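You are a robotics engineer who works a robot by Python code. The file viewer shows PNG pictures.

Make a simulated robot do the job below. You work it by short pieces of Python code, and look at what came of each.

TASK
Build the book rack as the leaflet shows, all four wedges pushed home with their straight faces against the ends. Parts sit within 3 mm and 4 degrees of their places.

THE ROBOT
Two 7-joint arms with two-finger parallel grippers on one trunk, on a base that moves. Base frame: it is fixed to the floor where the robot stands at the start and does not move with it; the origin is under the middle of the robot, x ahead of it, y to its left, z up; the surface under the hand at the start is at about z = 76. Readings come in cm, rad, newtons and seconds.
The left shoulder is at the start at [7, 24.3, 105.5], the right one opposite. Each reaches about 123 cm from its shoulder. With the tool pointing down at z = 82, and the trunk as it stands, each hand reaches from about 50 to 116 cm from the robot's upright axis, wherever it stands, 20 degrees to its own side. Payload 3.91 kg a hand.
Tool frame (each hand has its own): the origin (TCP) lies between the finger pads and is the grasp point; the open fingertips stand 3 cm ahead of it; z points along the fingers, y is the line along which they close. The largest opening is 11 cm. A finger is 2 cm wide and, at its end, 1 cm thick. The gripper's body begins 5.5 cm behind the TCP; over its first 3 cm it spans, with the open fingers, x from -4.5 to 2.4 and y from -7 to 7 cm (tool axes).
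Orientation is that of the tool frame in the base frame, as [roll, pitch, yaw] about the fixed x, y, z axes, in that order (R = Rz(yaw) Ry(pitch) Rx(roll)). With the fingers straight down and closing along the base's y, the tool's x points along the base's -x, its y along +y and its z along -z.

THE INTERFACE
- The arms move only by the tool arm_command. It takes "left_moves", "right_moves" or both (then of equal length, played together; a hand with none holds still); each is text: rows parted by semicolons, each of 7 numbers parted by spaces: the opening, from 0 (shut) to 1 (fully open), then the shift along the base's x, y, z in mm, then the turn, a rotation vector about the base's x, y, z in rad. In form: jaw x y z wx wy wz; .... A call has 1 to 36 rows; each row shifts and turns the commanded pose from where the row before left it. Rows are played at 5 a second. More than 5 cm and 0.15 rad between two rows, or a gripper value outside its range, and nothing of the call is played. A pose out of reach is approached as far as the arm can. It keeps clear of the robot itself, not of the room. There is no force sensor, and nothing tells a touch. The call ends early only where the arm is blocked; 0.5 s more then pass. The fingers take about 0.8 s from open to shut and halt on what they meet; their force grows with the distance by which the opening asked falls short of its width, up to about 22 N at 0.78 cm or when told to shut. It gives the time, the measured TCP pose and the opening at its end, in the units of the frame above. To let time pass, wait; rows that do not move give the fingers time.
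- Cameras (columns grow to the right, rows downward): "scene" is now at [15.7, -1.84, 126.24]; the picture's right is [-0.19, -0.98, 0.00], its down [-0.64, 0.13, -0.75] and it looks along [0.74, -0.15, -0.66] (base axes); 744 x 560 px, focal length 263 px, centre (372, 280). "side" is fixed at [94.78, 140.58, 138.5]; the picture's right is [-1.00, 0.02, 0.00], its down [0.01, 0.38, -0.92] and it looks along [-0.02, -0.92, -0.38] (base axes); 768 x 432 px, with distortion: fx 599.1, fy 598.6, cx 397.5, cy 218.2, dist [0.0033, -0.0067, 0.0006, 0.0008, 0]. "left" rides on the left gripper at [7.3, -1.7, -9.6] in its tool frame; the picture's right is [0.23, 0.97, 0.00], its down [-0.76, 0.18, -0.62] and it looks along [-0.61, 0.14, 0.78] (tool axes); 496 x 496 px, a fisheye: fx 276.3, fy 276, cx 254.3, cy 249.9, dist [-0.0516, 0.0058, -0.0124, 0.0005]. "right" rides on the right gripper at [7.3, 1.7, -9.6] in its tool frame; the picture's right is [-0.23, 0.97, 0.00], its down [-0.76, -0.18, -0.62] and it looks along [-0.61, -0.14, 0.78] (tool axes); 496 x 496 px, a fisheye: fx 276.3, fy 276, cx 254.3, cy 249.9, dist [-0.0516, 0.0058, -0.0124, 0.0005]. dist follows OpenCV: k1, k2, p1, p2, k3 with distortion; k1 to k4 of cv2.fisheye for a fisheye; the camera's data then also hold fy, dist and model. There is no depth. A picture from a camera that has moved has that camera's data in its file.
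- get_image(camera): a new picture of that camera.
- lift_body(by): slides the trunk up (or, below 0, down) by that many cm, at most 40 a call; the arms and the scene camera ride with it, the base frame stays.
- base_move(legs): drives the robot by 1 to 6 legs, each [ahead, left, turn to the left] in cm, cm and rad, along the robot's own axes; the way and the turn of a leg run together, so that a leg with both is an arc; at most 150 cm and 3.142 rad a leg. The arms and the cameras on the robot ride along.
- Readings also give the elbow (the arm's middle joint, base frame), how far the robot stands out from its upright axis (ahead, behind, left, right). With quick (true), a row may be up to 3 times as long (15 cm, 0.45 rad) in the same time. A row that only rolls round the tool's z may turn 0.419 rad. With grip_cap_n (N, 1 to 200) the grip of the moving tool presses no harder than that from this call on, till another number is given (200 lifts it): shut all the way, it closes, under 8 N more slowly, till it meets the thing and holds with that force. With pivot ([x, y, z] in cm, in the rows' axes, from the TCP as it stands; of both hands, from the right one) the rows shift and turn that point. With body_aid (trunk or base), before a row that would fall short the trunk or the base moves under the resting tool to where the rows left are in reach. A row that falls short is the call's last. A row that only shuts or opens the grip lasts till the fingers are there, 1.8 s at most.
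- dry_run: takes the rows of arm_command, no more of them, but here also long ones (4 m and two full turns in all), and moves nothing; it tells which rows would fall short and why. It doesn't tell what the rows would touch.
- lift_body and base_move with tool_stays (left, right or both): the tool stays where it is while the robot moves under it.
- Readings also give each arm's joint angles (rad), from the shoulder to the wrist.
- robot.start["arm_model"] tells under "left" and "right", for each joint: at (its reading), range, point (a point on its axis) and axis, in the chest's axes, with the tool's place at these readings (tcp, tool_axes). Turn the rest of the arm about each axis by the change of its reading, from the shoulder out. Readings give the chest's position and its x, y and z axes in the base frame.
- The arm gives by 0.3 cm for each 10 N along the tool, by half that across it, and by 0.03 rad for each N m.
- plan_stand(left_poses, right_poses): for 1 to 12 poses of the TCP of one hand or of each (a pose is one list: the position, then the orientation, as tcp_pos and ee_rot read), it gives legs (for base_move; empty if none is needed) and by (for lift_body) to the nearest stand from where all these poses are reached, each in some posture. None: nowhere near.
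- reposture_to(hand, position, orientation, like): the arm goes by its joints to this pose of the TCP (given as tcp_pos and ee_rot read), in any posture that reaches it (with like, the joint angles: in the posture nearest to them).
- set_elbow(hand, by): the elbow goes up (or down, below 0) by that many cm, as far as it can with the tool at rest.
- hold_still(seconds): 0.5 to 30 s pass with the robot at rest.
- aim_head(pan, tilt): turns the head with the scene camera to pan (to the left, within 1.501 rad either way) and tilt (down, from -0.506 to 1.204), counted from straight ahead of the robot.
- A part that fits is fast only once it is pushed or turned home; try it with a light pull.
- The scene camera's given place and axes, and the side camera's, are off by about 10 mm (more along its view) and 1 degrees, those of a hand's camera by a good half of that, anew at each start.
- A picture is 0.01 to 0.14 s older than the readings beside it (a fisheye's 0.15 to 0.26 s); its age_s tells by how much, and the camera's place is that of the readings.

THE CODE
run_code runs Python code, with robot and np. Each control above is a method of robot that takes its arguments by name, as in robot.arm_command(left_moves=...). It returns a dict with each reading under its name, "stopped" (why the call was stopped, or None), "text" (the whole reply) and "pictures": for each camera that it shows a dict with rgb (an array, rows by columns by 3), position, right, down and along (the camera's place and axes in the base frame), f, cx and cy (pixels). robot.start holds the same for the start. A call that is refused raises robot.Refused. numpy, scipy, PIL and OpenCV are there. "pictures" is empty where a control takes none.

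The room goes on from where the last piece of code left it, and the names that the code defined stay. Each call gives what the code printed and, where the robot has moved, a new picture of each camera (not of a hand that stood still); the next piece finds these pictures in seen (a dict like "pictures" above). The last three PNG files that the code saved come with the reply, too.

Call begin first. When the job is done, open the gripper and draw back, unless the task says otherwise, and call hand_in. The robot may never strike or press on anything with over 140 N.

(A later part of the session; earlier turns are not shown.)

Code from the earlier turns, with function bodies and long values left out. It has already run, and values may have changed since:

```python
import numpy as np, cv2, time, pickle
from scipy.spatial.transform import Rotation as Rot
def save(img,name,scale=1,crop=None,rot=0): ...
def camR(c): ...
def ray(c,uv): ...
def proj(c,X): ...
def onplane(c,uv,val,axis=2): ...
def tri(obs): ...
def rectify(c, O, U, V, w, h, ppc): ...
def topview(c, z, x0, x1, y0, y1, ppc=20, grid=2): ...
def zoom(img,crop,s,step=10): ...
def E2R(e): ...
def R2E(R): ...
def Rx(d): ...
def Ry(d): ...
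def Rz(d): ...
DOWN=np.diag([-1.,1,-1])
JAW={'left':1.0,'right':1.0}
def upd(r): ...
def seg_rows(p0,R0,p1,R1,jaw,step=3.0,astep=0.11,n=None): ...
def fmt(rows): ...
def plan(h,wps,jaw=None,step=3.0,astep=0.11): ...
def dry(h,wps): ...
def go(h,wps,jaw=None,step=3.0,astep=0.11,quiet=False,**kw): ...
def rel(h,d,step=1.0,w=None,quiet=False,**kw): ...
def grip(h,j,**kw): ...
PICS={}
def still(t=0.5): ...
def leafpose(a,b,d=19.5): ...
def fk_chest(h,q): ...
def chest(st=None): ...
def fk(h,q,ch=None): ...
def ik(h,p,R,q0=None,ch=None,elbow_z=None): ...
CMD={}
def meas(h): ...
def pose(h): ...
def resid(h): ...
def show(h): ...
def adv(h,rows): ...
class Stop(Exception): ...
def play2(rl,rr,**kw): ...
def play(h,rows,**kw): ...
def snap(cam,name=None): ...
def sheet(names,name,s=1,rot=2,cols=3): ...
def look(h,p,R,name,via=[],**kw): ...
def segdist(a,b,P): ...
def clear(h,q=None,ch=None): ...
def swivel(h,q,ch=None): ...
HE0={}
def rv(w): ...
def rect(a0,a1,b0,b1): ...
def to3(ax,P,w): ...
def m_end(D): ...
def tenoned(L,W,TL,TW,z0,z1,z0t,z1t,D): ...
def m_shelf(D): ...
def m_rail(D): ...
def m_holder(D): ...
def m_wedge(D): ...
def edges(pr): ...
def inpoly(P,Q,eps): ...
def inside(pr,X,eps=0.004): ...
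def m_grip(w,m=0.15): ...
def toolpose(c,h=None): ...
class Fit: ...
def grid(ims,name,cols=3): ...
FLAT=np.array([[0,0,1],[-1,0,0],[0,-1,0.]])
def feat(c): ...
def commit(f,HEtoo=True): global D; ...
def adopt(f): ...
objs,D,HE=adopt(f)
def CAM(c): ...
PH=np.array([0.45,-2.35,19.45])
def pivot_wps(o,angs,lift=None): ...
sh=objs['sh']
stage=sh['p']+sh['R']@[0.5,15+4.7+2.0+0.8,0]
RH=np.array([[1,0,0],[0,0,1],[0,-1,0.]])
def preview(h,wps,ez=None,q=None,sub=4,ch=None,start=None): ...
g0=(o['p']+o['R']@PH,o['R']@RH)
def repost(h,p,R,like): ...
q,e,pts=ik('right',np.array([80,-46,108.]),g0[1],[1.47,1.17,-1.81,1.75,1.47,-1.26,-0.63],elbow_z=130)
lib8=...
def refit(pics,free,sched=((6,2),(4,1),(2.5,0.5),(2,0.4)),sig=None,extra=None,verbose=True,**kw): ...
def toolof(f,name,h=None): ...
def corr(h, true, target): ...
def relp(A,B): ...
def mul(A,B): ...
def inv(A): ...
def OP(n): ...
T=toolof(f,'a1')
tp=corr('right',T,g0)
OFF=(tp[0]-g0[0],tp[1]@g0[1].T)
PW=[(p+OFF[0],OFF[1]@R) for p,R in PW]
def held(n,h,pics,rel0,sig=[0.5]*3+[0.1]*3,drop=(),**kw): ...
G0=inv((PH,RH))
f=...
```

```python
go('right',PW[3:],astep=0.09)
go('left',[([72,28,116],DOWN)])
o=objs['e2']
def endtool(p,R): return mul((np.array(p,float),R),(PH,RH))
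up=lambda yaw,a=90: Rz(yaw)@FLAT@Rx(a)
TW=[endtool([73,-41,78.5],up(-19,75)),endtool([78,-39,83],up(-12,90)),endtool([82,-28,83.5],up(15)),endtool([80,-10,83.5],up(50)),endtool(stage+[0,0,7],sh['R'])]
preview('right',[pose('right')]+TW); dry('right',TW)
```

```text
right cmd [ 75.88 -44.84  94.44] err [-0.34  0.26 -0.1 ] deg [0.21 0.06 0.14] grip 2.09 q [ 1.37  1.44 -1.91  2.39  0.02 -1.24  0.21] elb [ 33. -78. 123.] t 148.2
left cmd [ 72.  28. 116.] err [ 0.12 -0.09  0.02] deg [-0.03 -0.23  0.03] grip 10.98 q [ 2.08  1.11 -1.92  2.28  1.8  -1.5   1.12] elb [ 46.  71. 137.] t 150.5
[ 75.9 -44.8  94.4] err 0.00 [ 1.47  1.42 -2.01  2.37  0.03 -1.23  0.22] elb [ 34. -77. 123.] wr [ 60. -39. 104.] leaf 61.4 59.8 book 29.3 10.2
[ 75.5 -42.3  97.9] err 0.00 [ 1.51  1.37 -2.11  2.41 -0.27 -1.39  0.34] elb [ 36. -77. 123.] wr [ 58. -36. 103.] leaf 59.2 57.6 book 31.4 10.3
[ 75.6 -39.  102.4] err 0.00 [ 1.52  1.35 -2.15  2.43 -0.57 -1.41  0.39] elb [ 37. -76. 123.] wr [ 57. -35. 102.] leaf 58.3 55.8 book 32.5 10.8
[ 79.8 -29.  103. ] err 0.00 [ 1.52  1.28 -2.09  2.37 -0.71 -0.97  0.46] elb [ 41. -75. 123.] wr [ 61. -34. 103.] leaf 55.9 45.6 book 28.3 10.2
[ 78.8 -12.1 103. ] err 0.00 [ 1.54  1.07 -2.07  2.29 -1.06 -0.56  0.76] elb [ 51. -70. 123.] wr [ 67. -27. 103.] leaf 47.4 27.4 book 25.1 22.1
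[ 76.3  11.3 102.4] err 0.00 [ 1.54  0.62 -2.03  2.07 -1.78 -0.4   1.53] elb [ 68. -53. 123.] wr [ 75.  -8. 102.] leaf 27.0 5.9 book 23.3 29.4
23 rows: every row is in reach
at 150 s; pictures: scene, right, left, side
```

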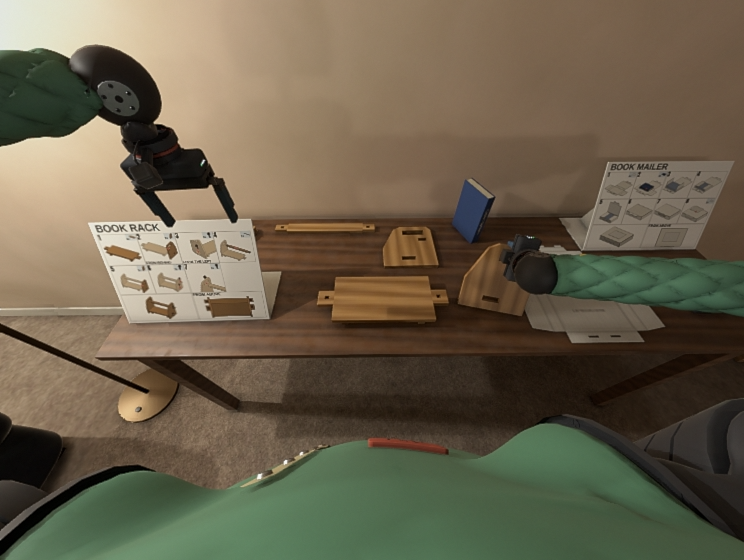

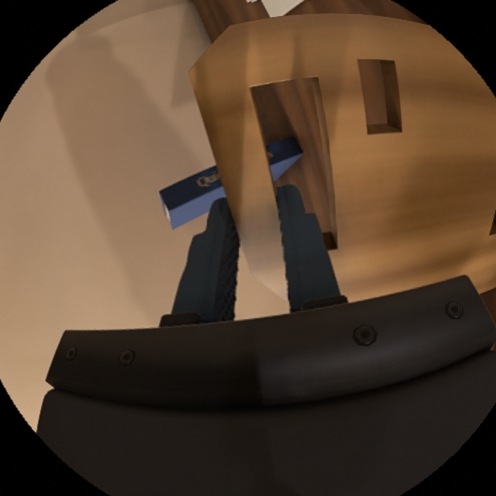

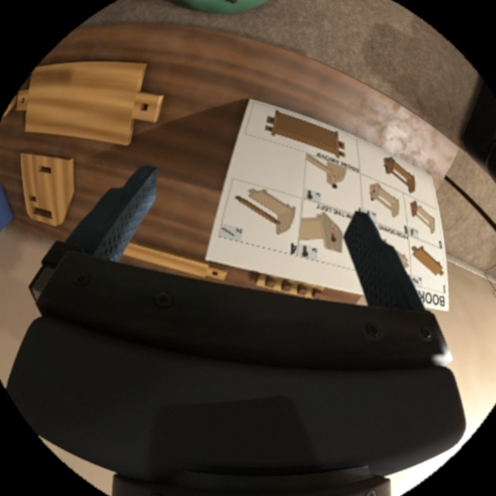

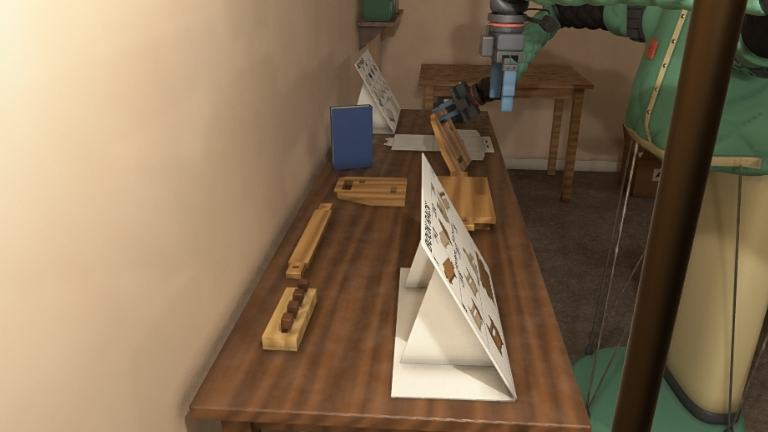

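```python
go('right',TW[:2],step=2,astep=0.08); still(0.6); snap('right','a4')
f,G=held('e2','right',['a4'],G0); print(inv(G)[0],relp(G0,G)[1])
go('right',TW[2:],step=2.5,astep=0.09); still(0.6); snap('right','a5')
f,G=held('e2','right',['a5'],G0); print(inv(G)[0],relp(G0,G)[1])
go('right',[endtool(stage+[0,0,0.6],sh['R'])],step=1.5); still(0.6); snap('right','a6')
f,G=held('e2','right',['a6'],G0); print(inv(G)[0],relp(G0,G)[1])
E=mul(toolof(f,'a6'),G); print('end in shelf frame',relp(OP('sh'),E))
grid([f.draw('a6',2)],'a.png',1)
```

```text
right cmd [ 75.61 -38.95 102.45] err [-0.12  0.01 -0.04] deg [0.06 0.29 0.19] grip 2.09 q [ 1.35  1.38 -1.96  2.45 -0.58 -1.39  0.34] elb [ 35. -77. 121.] t 152.7
fit: n=241 med=0.28 px
[ 0.622 -2.426 19.455] [-0.901 -0.127  0.365]
right cmd [ 76.27  11.29 102.43] err [ 0.27  0.19 -0.07] deg [-0.17  0.19  0.09] grip 2.09 q [ 1.44  0.67 -1.89  2.09 -1.87 -0.29  1.57] elb [ 66. -54. 118.] t 159.4
fit: n=235 med=0.21 px
[ 0.631 -2.38  19.494] [-0.037 -0.074  0.216]
right cmd [76.27 11.29 96.03] err [ 0.25  0.13 -0.06] deg [-0.12  0.13 -0.03] grip 2.09 q [ 1.38  0.64 -1.95  2.02 -1.94 -0.36  1.56] elb [ 67. -53. 116.] t 162.2
fit: n=237 med=0.20 px
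[ 0.623 -2.38  19.49 ] [-0.167 -0.092  0.361]
end in shelf frame (array([ 0.567, 22.527,  0.479]), array([-0.261, -0.026,  0.416]))
at 163 s; pictures: scene, right, side, a.png
```

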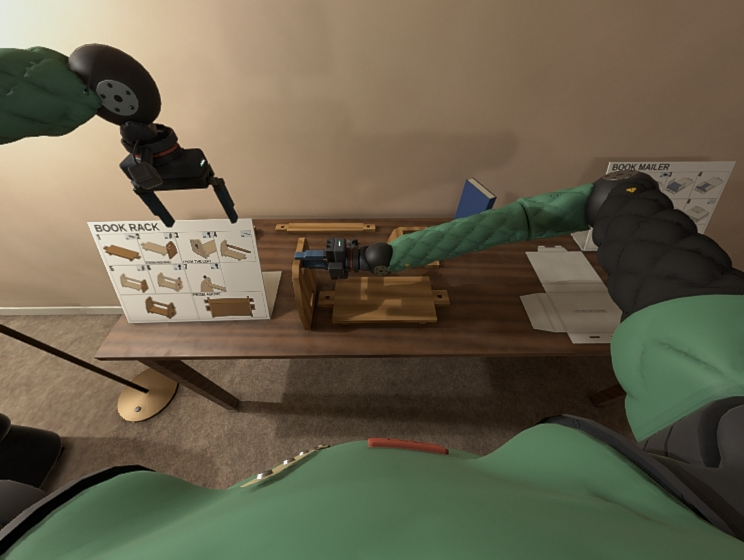

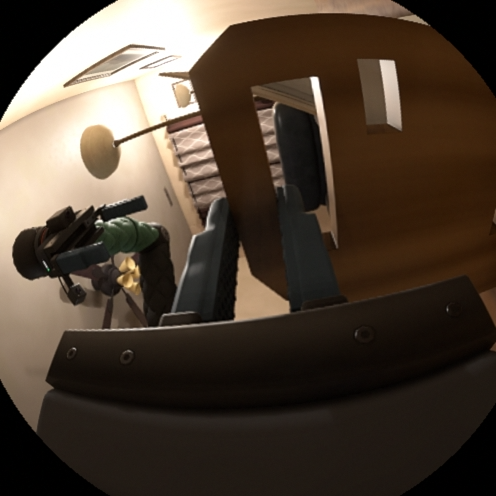

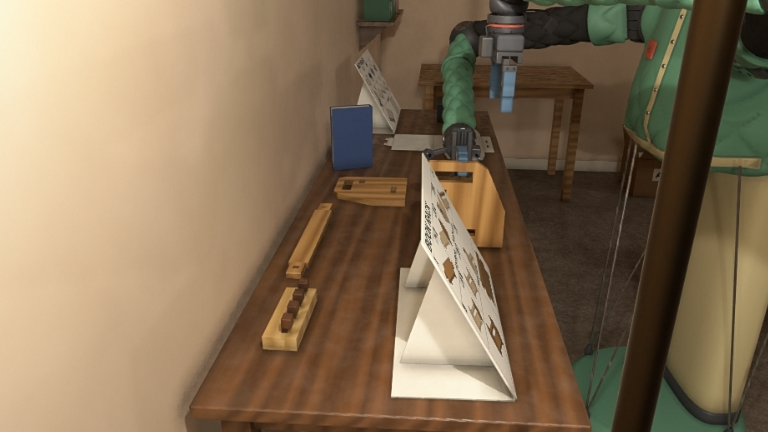

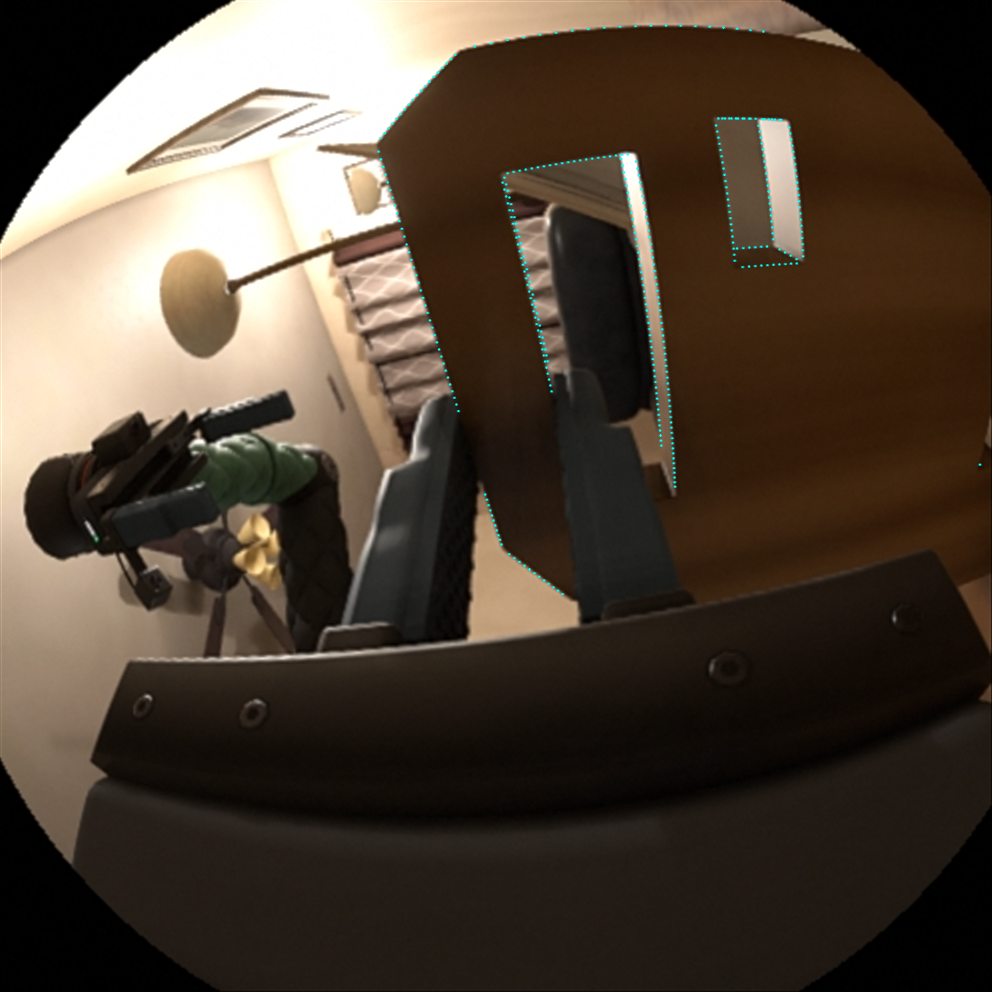

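```python
Et=(stage+[0,0,-0.04],sh['R'])
tp=corr('right',toolof(f,'a6'),mul(Et,inv(G))); go('right',[tp],step=0.15)
objs['e2']['p'],objs['e2']['R']=stage.copy(),sh['R'].copy(); objs['e2'].pop('half')
Rg=sh['R']@Ry(-25)@DOWN
gp=stage+sh['R']@[-7.2,0,15.5]
grip('left',4.5/11)
W=[(gp-Rg[:,2]*12+[0,0,3],Rg),(gp-Rg[:,2]*6,Rg)]
preview('left',[pose('left')]+W+[(gp,Rg)]); dry('left',W+[(gp,Rg)])
go('left',W); still(0.6); snap('left','a7'); snap('right','a7r')
f=refit(['a7'],{'e2':[0.3]*3+[0.02]*3}); print(relp(OP('sh'),f.opose('e2',f.x)))
grid([f.draw('a7',2)],'a.png',1)
```

```text
right cmd [76.18 11.18 95.5 ] err [0.09 0.   0.12] deg [-0.1   0.04  0.1 ] grip 2.09 q [ 1.36  0.64 -1.94  2.03 -1.93 -0.36  1.54] elb [ 66. -54. 115.] t 164.1
left cmd [ 72.  28. 116.] err [ 0.05 -0.14  0.02] deg [-0.32 -0.06 -0.03] grip 4.45 q [ 2.1   1.1  -1.94  2.28  1.81 -1.5   1.13] elb [ 46.  71. 138.] t 165.9
[ 72.  28. 116.] err 0.00 [ 2.1   1.09 -1.96  2.27  1.81 -1.49  1.11] elb [ 47.  71. 138.] wr [ 72.  28. 135.] leaf 29.0 10.8 book 73.6 65.2
[ 63.8  14.7 105.4] err 3.86 [ 1.93  0.82 -2.02  2.51  1.18 -1.3   1.66] elb [ 59.  62. 138.] wr [ 60.  14. 123.] leaf 27.8 11.8 book 61.9 52.1
[66.3 14.5 96.9] err 3.15 [ 1.93  0.73 -2.29  2.51  0.88 -1.17  1.85] elb [ 62.  59. 138.] wr [ 59.  15. 114.] leaf 24.3 8.7 book 60.5 52.4
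[68.8 14.3 91.5] err 0.00 [ 1.92  0.64 -2.41  2.43  0.77 -1.07  1.94] elb [ 65.  55. 138.] wr [ 61.  15. 109.] leaf 20.1 5.9 book 58.1 51.3
10 rows: left hand would fall short: row 4, 5, 6 (row 4: joint 4 at its end (1 is at the shoulder); short by 0.8 cm and 0.017 rad; another posture of the arm reaches the last pose; with body_aid the robot looks for a place from which the rows are in reach)
clock: 167.5
left_tcp_pos: [66.7, 19.29, 109.26]
left_ee_rot: [-3.127, 0.287, 3.089]
left_grip_width: 4.45
left_joint angles: [2.005, 0.997, -1.969, 2.531, 1.382, -1.321, 1.487]
left_elbow: [51.84, 67.94, 137.86]
left hand out of reach, approached as far as the arm can: row 6 (row 6: joint 4 at its end (1 is at the shoulder); short by 2.5 cm and 0.052 rad)
right_tcp_pos: [76.24, 11.23, 95.66]
right_ee_rot: [-1.569, 0.002, -0.091]
right_grip_width: 2.09
right_joint angles: [1.365, 0.644, -1.943, 2.026, -1.93, -0.361, 1.539]
right_elbow: [66.35, -53.61, 114.64]
left joints allow a turn about the tool's z of: [4.538, -1.571]
trunk travel left (down, up): [-70.0, 24.0]
robot x, y, heading: [15.32, 0.26, 0.005]
stands out: [70.1, 27.0, 76.8, 62.8]
chest position: [16.27, 0.17, 125.41]
chest axes: [[1.0, 0.004, -0.0087], [-0.0041, 1.0, -0.0014], [0.0086, 0.0015, 1.0]]
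head pan, tilt: [-0.098, 0.901]
Traceback (most recent call last):
  File "code30", line 10, in <module>
    go('left',W); still(0.6); snap('left','a7'); snap('right','a7r')
    ~~^^^^^^^^^^
Stop
at 167 s; pictures: scene, right, left, side
```

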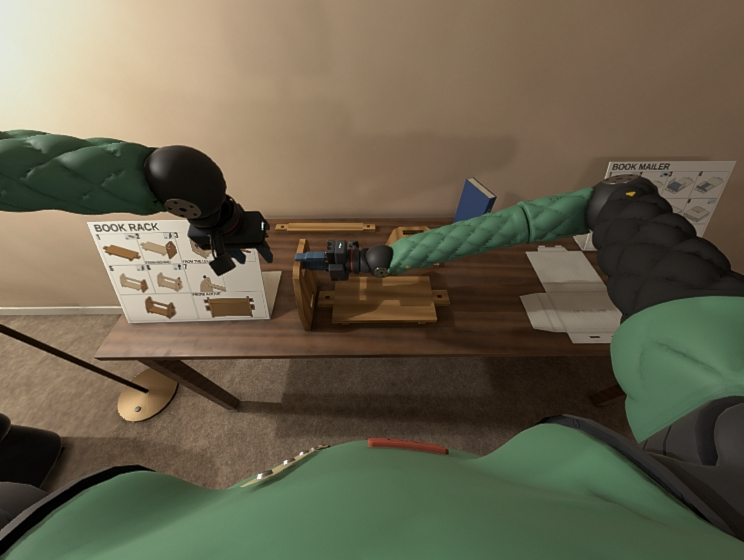

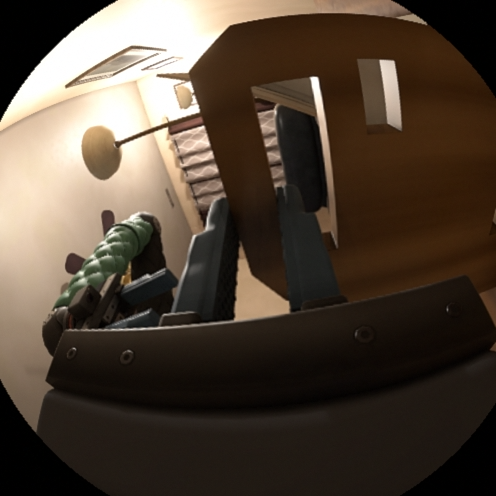

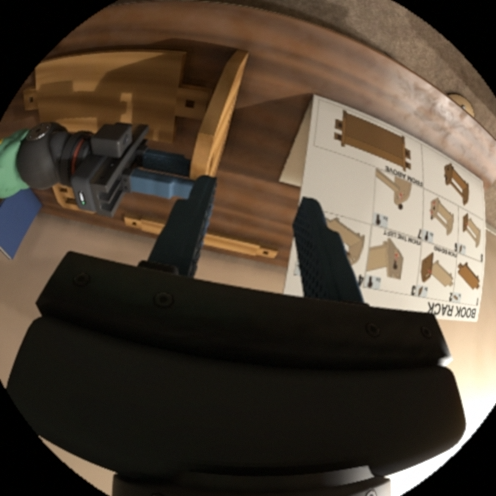

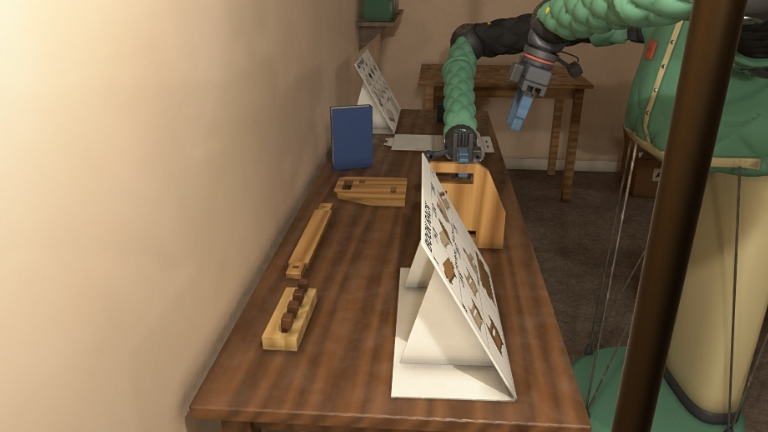

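```python
lib9=r'''
def resync(h,n=3):
    ps=[];Rs=[]
    for i in range(n):
        play(h,[[JAW[h],0,0,1.0*(-1)**i,0,0,0]]); c=snap(h); t,Rm=HE0[h]; Rc=camR(c)@Rm.T
        ps+=[c['tcp']-CMD[h][0],c['position']-Rc@t-CMD[h][0]]; Rs+=[c['Rt'],Rc]
    CMD[h]=(CMD[h][0]+np.mean(ps,0),Rot.from_matrix(Rs).mean().as_matrix()); print('resync',np.mean(ps,0)); show(h)
def go(h,wps,jaw=None,step=3.0,astep=0.11,quiet=False,check=True,**kw):
    rows=plan(h,wps,jaw,step,astep)
    if check:
        p,R=pose(h); rr=[]
        for st_,as_ in((4.5,0.14),(10,0.3),(25,0.6)):
            rr=plan(h,wps,jaw,st_,as_)
            if len(rr)<=36: break
        t=robot.dry_run(**{h+'_moves':fmt(rr[:36])})['text']
        if 'every row is in reach' not in t: print('DRY:',t); raise Stop()
    r=play(h,rows,**kw)
    if not quiet: show(h)
    return r
'''
open('lib9.py','w').write(lib9); exec(lib9)
CMD['left']=meas('left')
go('left',[(CMD['left'][0]+[3,0,0],None)]); resync('left')
Rg=sh['R']@Ry(-8)@DOWN
gp=stage+sh['R']@[-6.6,0,16]
W=[(gp+[0,0.5,13],Rg),(gp+[0,0,8],Rg)]
preview('left',[pose('left')]+W+[(gp,Rg)]); dry('left',W+[(gp,Rg)])
go('left',W); still(0.6); snap('left','a7'); snap('right','a7r')
f=refit(['a7'],{'e2':[0.3]*3+[0.02]*3}); print(relp(OP('sh'),f.opose('e2',f.x)))
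grid([f.draw('a7',2)],'a.png',1)
```

```text
left cmd [ 69.7   19.29 109.26] err [-0.06 -0.09  0.08] deg [0.06 0.05 0.07] grip 4.45 q [ 1.99  0.98 -1.97  2.47  1.38 -1.3   1.44] elb [ 53.  67. 138.] t 168.2
resync [ 0.039 -0.008  0.034]
left cmd [ 69.74  19.28 109.39] err [ 0.02  0.04 -0.13] deg [-0.    0.03  0.04] grip 4.45 q [ 1.99  0.98 -1.97  2.47  1.38 -1.3   1.44] elb [ 53.  68. 138.] t 169.6
[ 69.7  19.3 109.4] err 0.00 [ 1.99  0.97 -1.99  2.45  1.38 -1.29  1.43] elb [ 53.  67. 138.] wr [ 64.  20. 128.] leaf 26.9 9.2 book 66.2 56.4
[ 69.4  14.7 105. ] err 0.00 [ 1.93  0.83 -2.02  2.38  1.47 -1.26  1.44] elb [ 59.  62. 138.] wr [ 67.  15. 124.] leaf 23.6 9.9 book 59.7 52.1
[ 69.4  14.2 100. ] err 0.00 [ 1.92  0.78 -2.13  2.37  1.37 -1.17  1.5 ] elb [ 61.  60. 138.] wr [ 67.  14. 119.] leaf 20.4 8.4 book 57.4 51.4
[69.4 14.2 92. ] err 0.00 [ 1.91  0.68 -2.32  2.32  1.23 -1.01  1.6 ] elb [ 64.  56. 138.] wr [ 67.  14. 111.] leaf 16.4 6.0 book 55.1 51.3
6 rows: every row is in reach
left cmd [69.44 14.23 99.98] err [ 0.27  0.38 -0.26] deg [0.15 0.08 0.13] grip 4.45 q [ 1.82  0.83 -2.02  2.38  1.34 -1.25  1.49] elb [ 60.  62. 134.] t 171.1
fit: n=246 med=0.35 px
(array([ 0.409, 22.445,  0.122]), array([ 0.087,  0.174, -0.219]))
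at 172 s; pictures: scene, left, side, a.png
```

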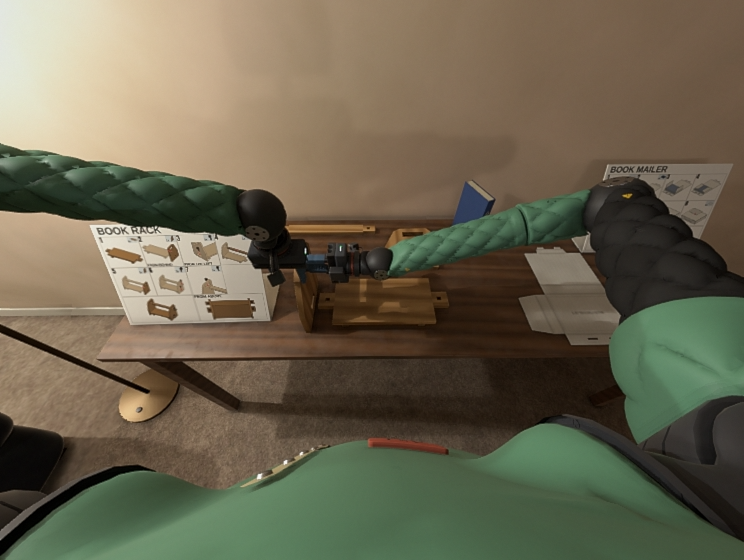

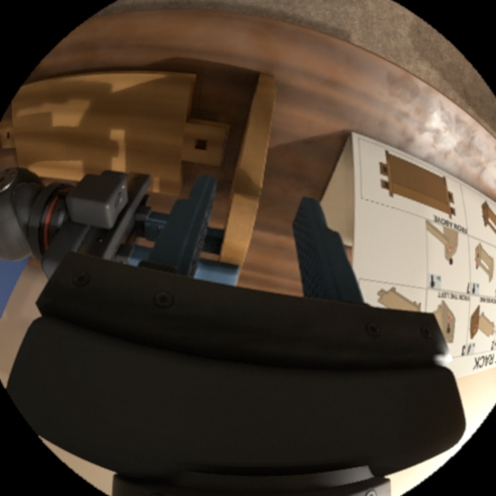

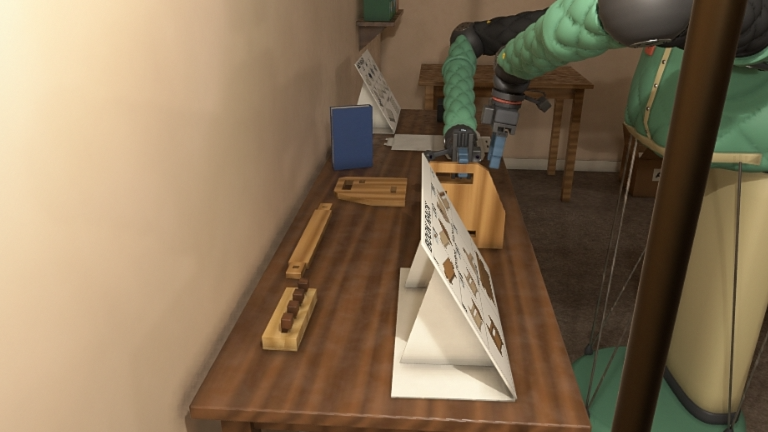

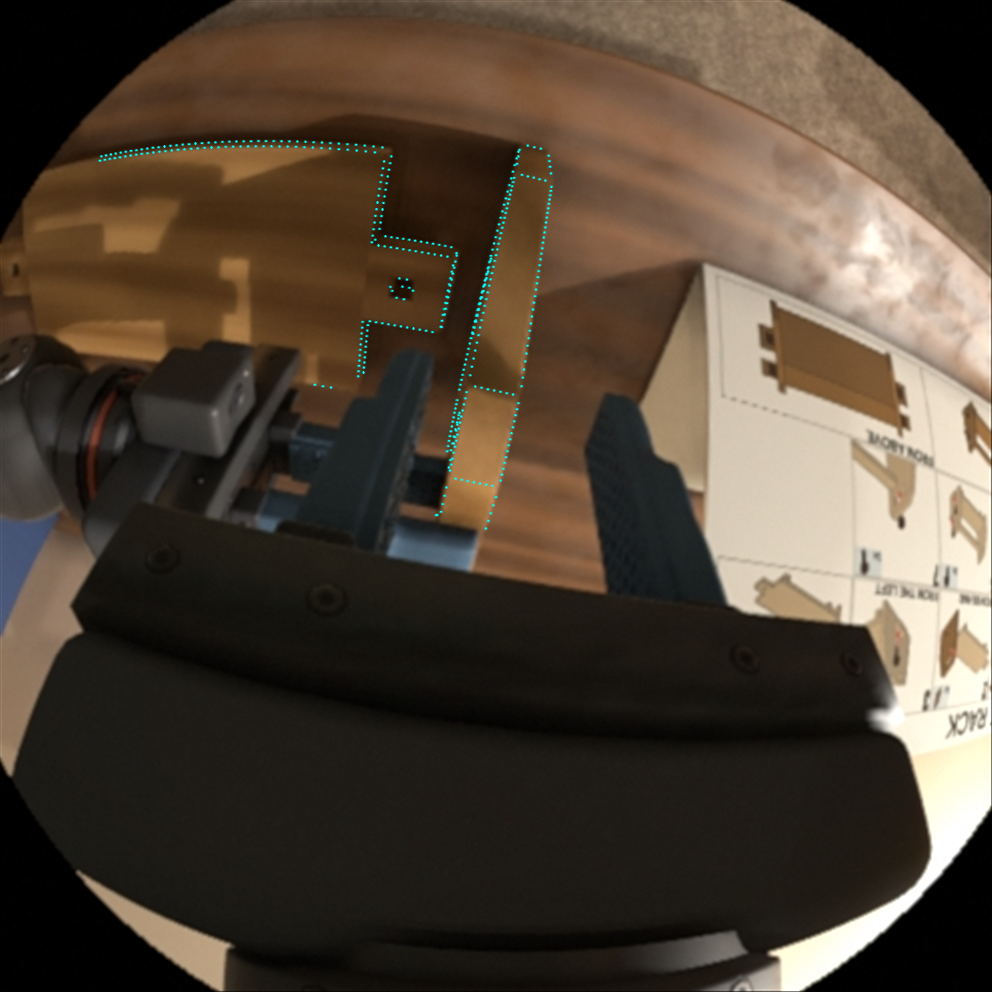

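```python
go('left',[corr('left',toolof(f,'a7'),(gp,Rg))],step=1.5); still(0.6); snap('left','a8')
f=refit(['a8'],{'e2':[0.3]*3+[0.02]*3}); print(relp(OP('sh'),f.opose('e2',f.x)))
for i in range(4):
    rel('right',[0,0,-0.06]); still(0.5); c=snap('right','a9r'); snap('left','a9')
    f=refit(['a9'],{'e2':[0.3]*3+[0.02]*3},verbose=False); print('   tool z %.2f'%toolpose(c)[0][2],relp(OP('sh'),f.opose('e2',f.x)))
    if toolpose(c)[0][2]-CMD['right'][0][2]>0.2: break
grid([f.draw('a9',2)],'a.png',1)
```

```text
left cmd [69.14 13.93 92.28] err [ 0.17 -0.12 -0.1 ] deg [0.32 0.03 0.18] grip 4.45 q [ 1.71  0.79 -2.07  2.36  1.19 -1.22  1.55] elb [ 62.  60. 129.] t 173.4
fit: n=224 med=0.39 px
(array([ 0.497, 22.434, -0.159]), array([ 0.043, -0.068, -0.082]))
right cmd [76.18 11.18 95.44] err [0.11 0.08 0.04] deg [-0.15  0.1  -0.01] grip 2.09 q [ 1.37  0.64 -1.95  2.03 -1.92 -0.36  1.53] elb [ 66. -54. 115.] t 174.7
   tool z 95.46 (array([ 0.473, 22.518, -0.193]), array([-0.012,  0.106, -0.106]))
right cmd [76.18 11.18 95.38] err [0.09 0.03 0.09] deg [ 0.02  0.03 -0.01] grip 2.09 q [ 1.37  0.64 -1.95  2.02 -1.92 -0.37  1.53] elb [ 66. -54. 115.] t 175.5
   tool z 95.46 (array([ 0.475, 22.513, -0.192]), array([ 0.113,  0.114, -0.068]))
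right cmd [76.18 11.18 95.32] err [ 0.11 -0.01  0.03] deg [ 0.24 -0.05  0.1 ] grip 2.09 q [ 1.37  0.64 -1.95  2.02 -1.93 -0.38  1.54] elb [ 67. -54. 115.] t 176.5
   tool z 95.32 (array([ 0.485, 22.505, -0.191]), array([ 0.23 ,  0.044, -0.03 ]))
right cmd [76.18 11.18 95.26] err [0.12 0.01 0.09] deg [ 0.23 -0.16  0.1 ] grip 2.09 q [ 1.37  0.64 -1.95  2.02 -1.93 -0.37  1.54] elb [ 67. -54. 115.] t 177.4
   tool z 95.31 (array([ 0.486, 22.508, -0.221]), array([ 0.14 ,  0.032, -0.055]))
at 178 s; pictures: scene, left, side, a.png
```

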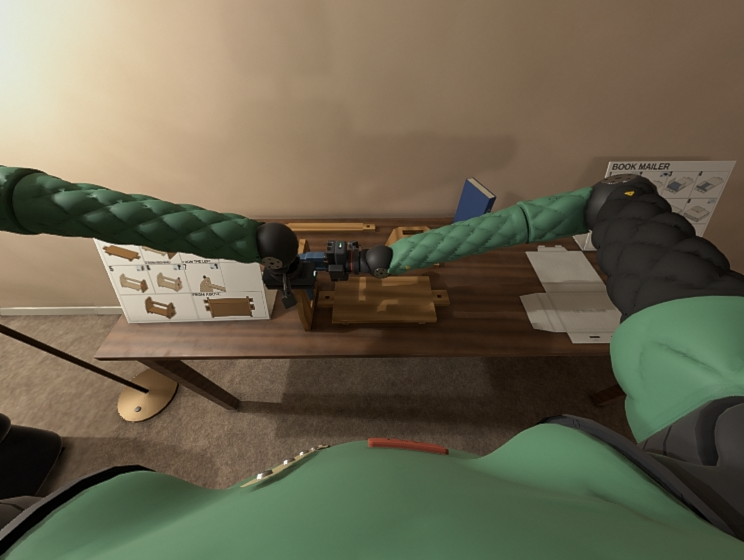

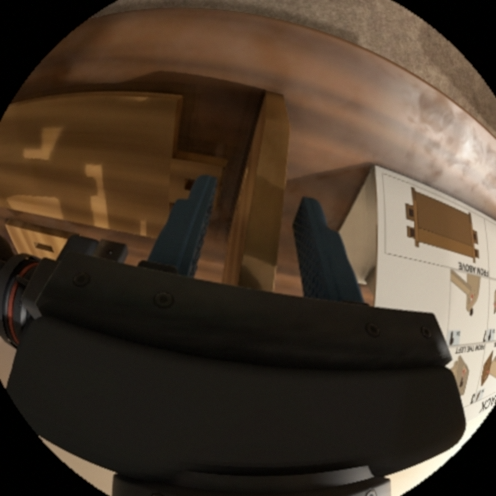

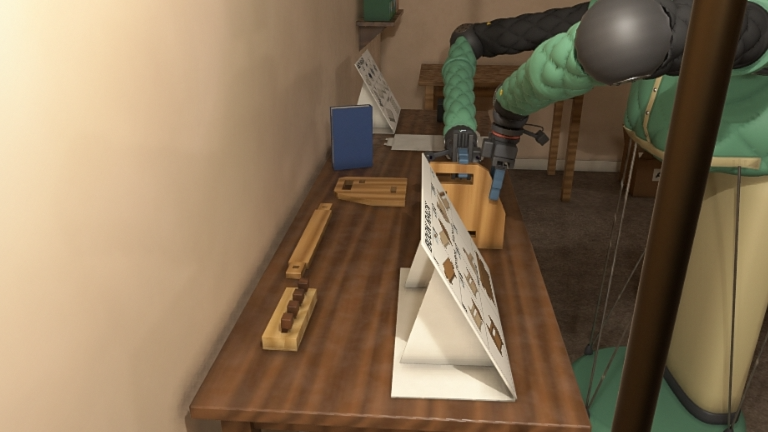

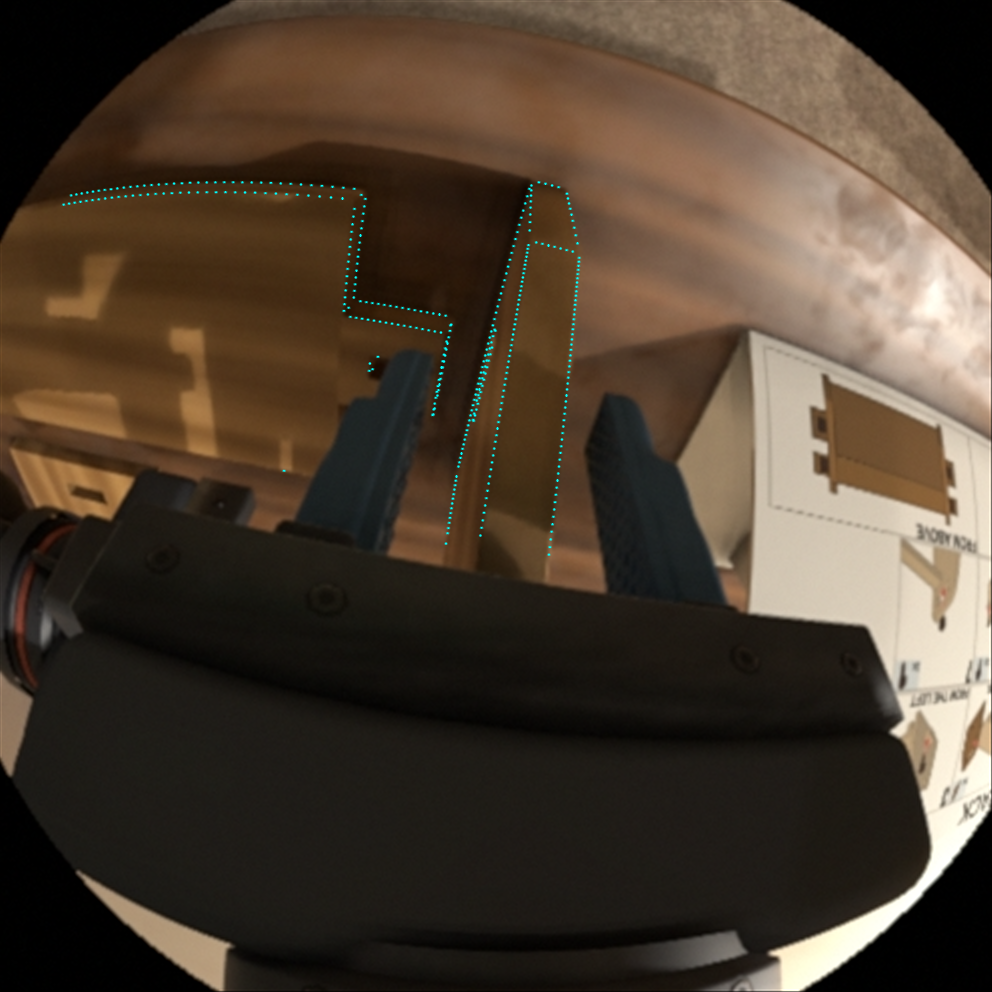

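```python
rel('right',[0,0,0.16]); grip('right',3.7/11); still(0.6); snap('left','a10'); snap('right','a10r')
f=refit(['a10'],{'e2':[0.3]*3+[0.02]*3}); print(relp(OP('sh'),f.opose('e2',f.x)))
p,R=pose('right'); go('right',[(p-R[:,2]*3,None)],step=0.8); go('right',[(p-R[:,2]*12+[0,0,2],None)])
still(0.6); snap('left','a11'); snap('right','a11r')
f=refit(['a11','a11r'],{'e2':[0.3,0.3,0,0,0,0.03]}); print(relp(OP('sh'),f.opose('e2',f.x)))
grid([f.draw('a11',1.5),f.draw('a11r',1.5)],'a.png',2)
```

```text
right cmd [76.18 11.18 95.42] err [ 0.11 -0.01 -0.07] deg [ 0.23 -0.16  0.1 ] grip 2.09 q [ 1.37  0.64 -1.95  2.02 -1.93 -0.37  1.53] elb [ 67. -53. 115.] t 178.4
right cmd [76.18 11.18 95.42] err [-0.01  0.03 -0.  ] deg [ 0.18 -0.04  0.1 ] grip 3.66 q [ 1.36  0.64 -1.95  2.03 -1.92 -0.37  1.53] elb [ 66. -54. 115.] t 178.9
fit: n=222 med=0.35 px
(array([ 0.484, 22.5  , -0.207]), array([ 0.283,  0.005, -0.064]))
right cmd [75.91  8.19 95.41] err [ 0.02 -0.16 -0.08] deg [ 0.24 -0.05  0.1 ] grip 3.66 q [ 1.4   0.69 -2.    2.05 -1.98 -0.41  1.58] elb [ 65. -56. 117.] t 181.1
right cmd [75.08 -0.77 97.37] err [ 0.08 -0.19 -0.12] deg [ 0.24 -0.05  0.1 ] grip 3.66 q [ 1.54  0.83 -2.14  2.12 -2.12 -0.5   1.74] elb [ 61. -62. 122.] t 183.1
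fit: n=524 med=0.28 px
(array([ 0.391, 22.544,  0.   ]), array([0.   , 0.   , 0.026]))
at 184 s; pictures: scene, right, side, a.png
```

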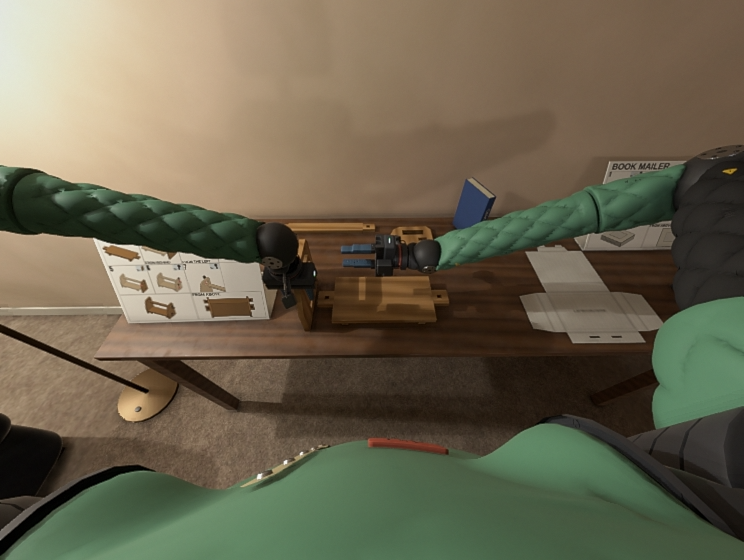

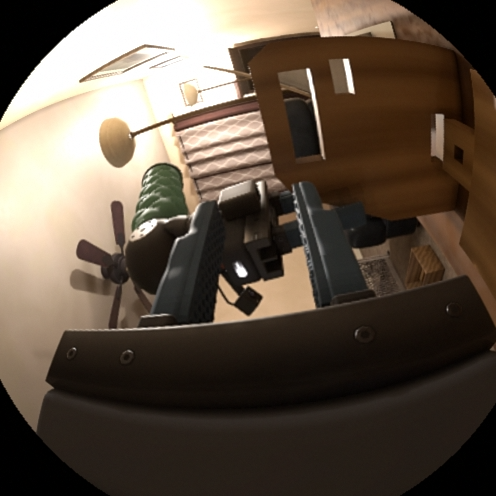

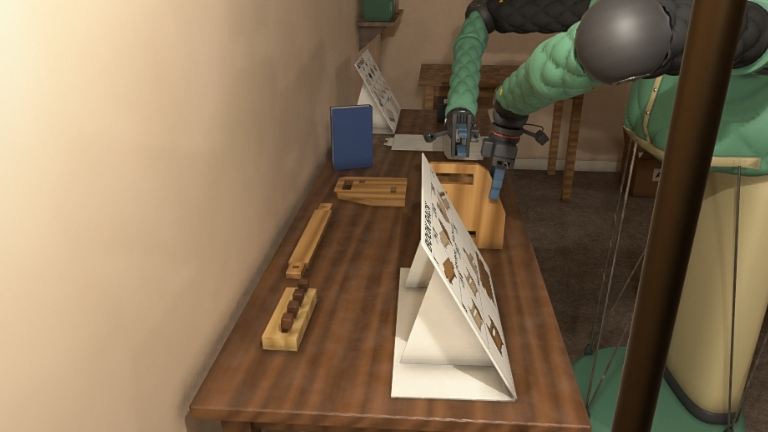

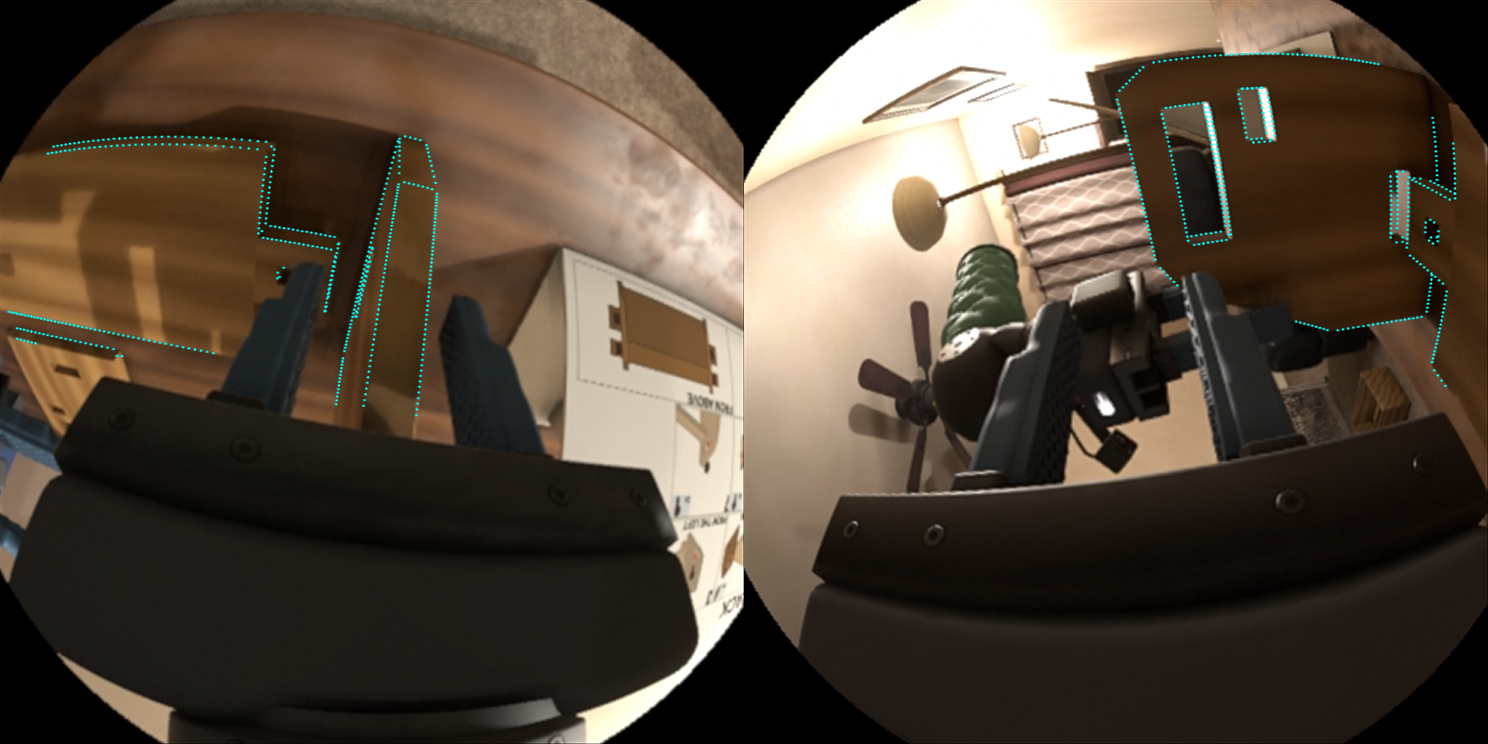

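```python
objs['e2']['p'],objs['e2']['R']=f.opose('e2',f.x)
PT=np.array([-0.5,0,16.5]); 
tg=mul(OP('e2'),(PT,DOWN))
go('left',[corr('left',toolof(f,'a11'),tg)],step=1.2)
grip('right',1.0)
Ro=sh['R']@Rz(90)@Ry(-48)@DOWN; po=sh['p']+sh['R']@[-1.5,13.5,11.5]
p,R=pose('right')
W=[(p+[0,-3,2],sh['R']@Rz(90)@Ry(-75)@DOWN),(po+[0,-4,3],Ro),(po,Ro)]
preview('right',[pose('right')]+W); dry('right',W)
```

```text
left cmd [75.4  13.92 92.67] err [ 0.18 -0.08 -0.23] deg [ 0.22  0.12 -0.02] grip 4.45 q [ 1.73  0.76 -2.04  2.17  1.45 -1.2   1.32] elb [ 63.  59. 130.] t 186.3
right cmd [75.08 -0.77 97.37] err [ 0.07 -0.07 -0.12] deg [0.25 0.06 0.1 ] grip 10.98 q [ 1.54  0.83 -2.14  2.12 -2.13 -0.5   1.74] elb [ 61. -62. 122.] t 187.2
[75.1 -0.8 97.4] err 0.00 [ 1.54  0.82 -2.15  2.1  -2.13 -0.51  1.75] elb [ 62. -62. 122.] wr [ 73. -20.  97.] leaf 38.6 16.3 book 20.5 20.9
[75.1 -3.8 99.4] err 2.58 [ 1.96  0.66 -2.57  2.21 -1.65 -0.51  3.  ] elb [ 64. -56. 139.] wr [ 71. -21. 104.] leaf 41.0 18.9 book 23.7 22.4
[73.3  0.9 90.5] err 1.61 [ 1.53  0.76 -2.02  2.17  1.29 -0.36 -0.02] elb [ 64. -59. 122.] wr [ 72. -13. 103.] leaf 33.1 15.2 book 24.0 26.8
[73.3  4.9 87.5] err 0.00 [ 1.54  0.64 -2.08  2.12  1.09 -0.31  0.2 ] elb [ 68. -54. 122.] wr [ 72.  -9. 100.] leaf 28.9 11.1 book 23.4 29.5
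20 rows: right hand would fall short: row 12, 13 (row 12: joint 3, 7 at its end (1 is at the shoulder); short by 0.4 cm and 0.105 rad; another posture of the arm reaches the last pose; with body_aid the robot looks for a place from which the rows are in reach)
at 187 s; pictures: scene, right, left, side
```

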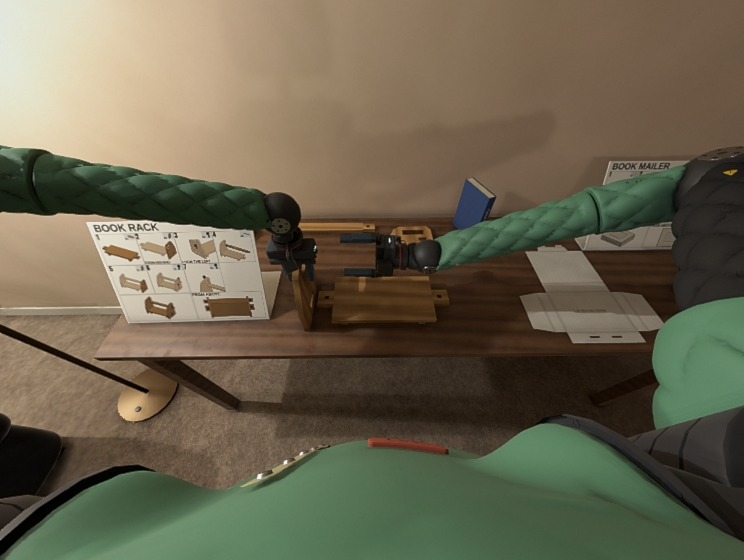

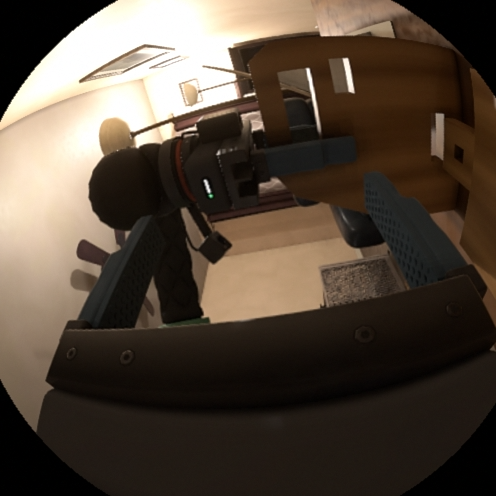

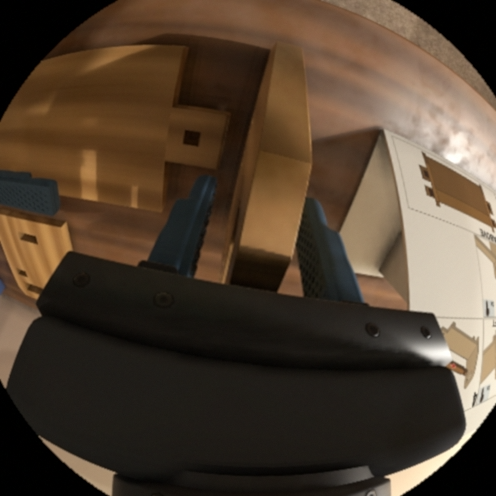

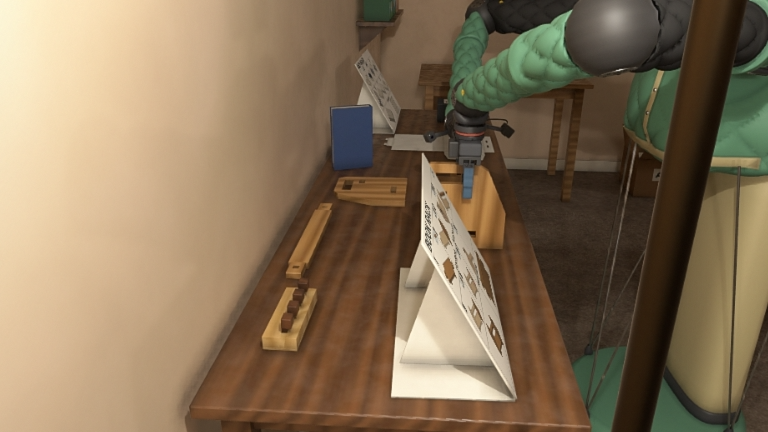

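```python
snap('left','a12'); snap('right','a12r')
f=refit(['a12','a12r'],{'e2':[0.1,0.1,0,0,0,0.01]}); E=f.opose('e2',f.x); print(relp(OP('sh'),E)); T=toolof(f,'a12'); print(relp(E,T)[0],relp(mul(E,(PT,DOWN)),T))
go('left',[corr('left',T,mul(E,(PT,DOWN)))],step=0.3)
grip('left',2.2/11); grip('left',0)
W=[([77,-14,102],Rz(-45)@sh['R']@RH),([77,-14,98],Rz(40)@FLAT@Rx(35)@RH),(po+[0,-8,5],sh['R']@Rz(90)@Ry(-35)@DOWN),(po,Ro)]
preview('right',[pose('right')]+W); 
go('right',W); still(0.6); snap('left','a13'); snap('right','a13r')
f=refit(['a13','a13r'],{'e2':[0.2,0.2,0.02,0.01,0.003,0.01]}); E=f.opose('e2',f.x); print(relp(OP('sh'),E))
grid([f.draw('a13r',2)],'a.png',1)
```

```text
fit: n=554 med=0.31 px
(array([ 0.352, 22.559,  0.   ]), array([ 0.  ,  0.  , -0.23]))
[-0.367  0.155 16.533] (array([-0.133,  0.155, -0.033]), array([ 0.087,  0.099, -0.186]))
left cmd [75.25 13.78 92.64] err [ 0.09 -0.02 -0.23] deg [ 0.14  0.23 -0.3 ] grip 4.45 q [ 1.72  0.76 -2.04  2.18  1.44 -1.2   1.32] elb [ 63.  59. 130.] t 187.8
left cmd [75.25 13.78 92.64] err [ 0.05 -0.03 -0.26] deg [ 0.17 -0.12 -0.29] grip 2.15 q [ 1.72  0.76 -2.04  2.18  1.44 -1.2   1.33] elb [ 63.  59. 130.] t 188.3
left cmd [75.25 13.78 92.64] err [ 0.06 -0.03 -0.26] deg [ 0.22 -0.12 -0.24] grip 1.59 q [ 1.72  0.76 -2.04  2.18  1.44 -1.2   1.33] elb [ 63.  59. 130.] t 189.3
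[75.1 -0.8 97.4] err 0.00 [ 1.54  0.82 -2.14  2.1  -2.13 -0.51  1.76] elb [ 62. -62. 122.] wr [ 73. -20.  97.] leaf 38.6 16.3 book 20.5 20.9
[ 77. -14. 102.] err 0.00 [ 1.52  1.09 -2.12  2.36 -0.89 -0.76  0.57] elb [ 51. -70. 122.] wr [ 62. -26. 102.] leaf 48.2 29.8 book 28.9 23.5
[ 77. -14.  98.] err 0.00 [ 1.49  1.01 -1.76  2.33  0.92 -0.95 -0.75] elb [ 54. -68. 122.] wr [ 69. -21. 114.] leaf 43.1 30.6 book 29.0 23.5
[73.3 -3.1 92.5] err 0.00 [ 1.52  0.81 -1.89  2.2   1.37 -0.7  -0.08] elb [ 62. -61. 122.] wr [ 72. -14. 108.] leaf 34.4 19.7 book 25.5 27.3
[73.3  4.9 87.5] err 0.00 [ 1.54  0.65 -2.08  2.11  1.1  -0.31  0.19] elb [ 68. -54. 122.] wr [ 72.  -9. 100.] leaf 28.9 11.1 book 23.4 29.5
right cmd [73.26  4.87 87.48] err [0.22 0.16 0.04] deg [0.02 0.06 0.09] grip 10.98 q [ 1.42  0.69 -1.95  2.13  1.13 -0.4   0.09] elb [ 66. -56. 118.] t 196.8
fit: n=533 med=0.26 px
(array([ 0.476, 22.627,  0.012]), array([-0.351, -0.102, -0.383]))
at 197 s; pictures: scene, right, left, side, a.png
```

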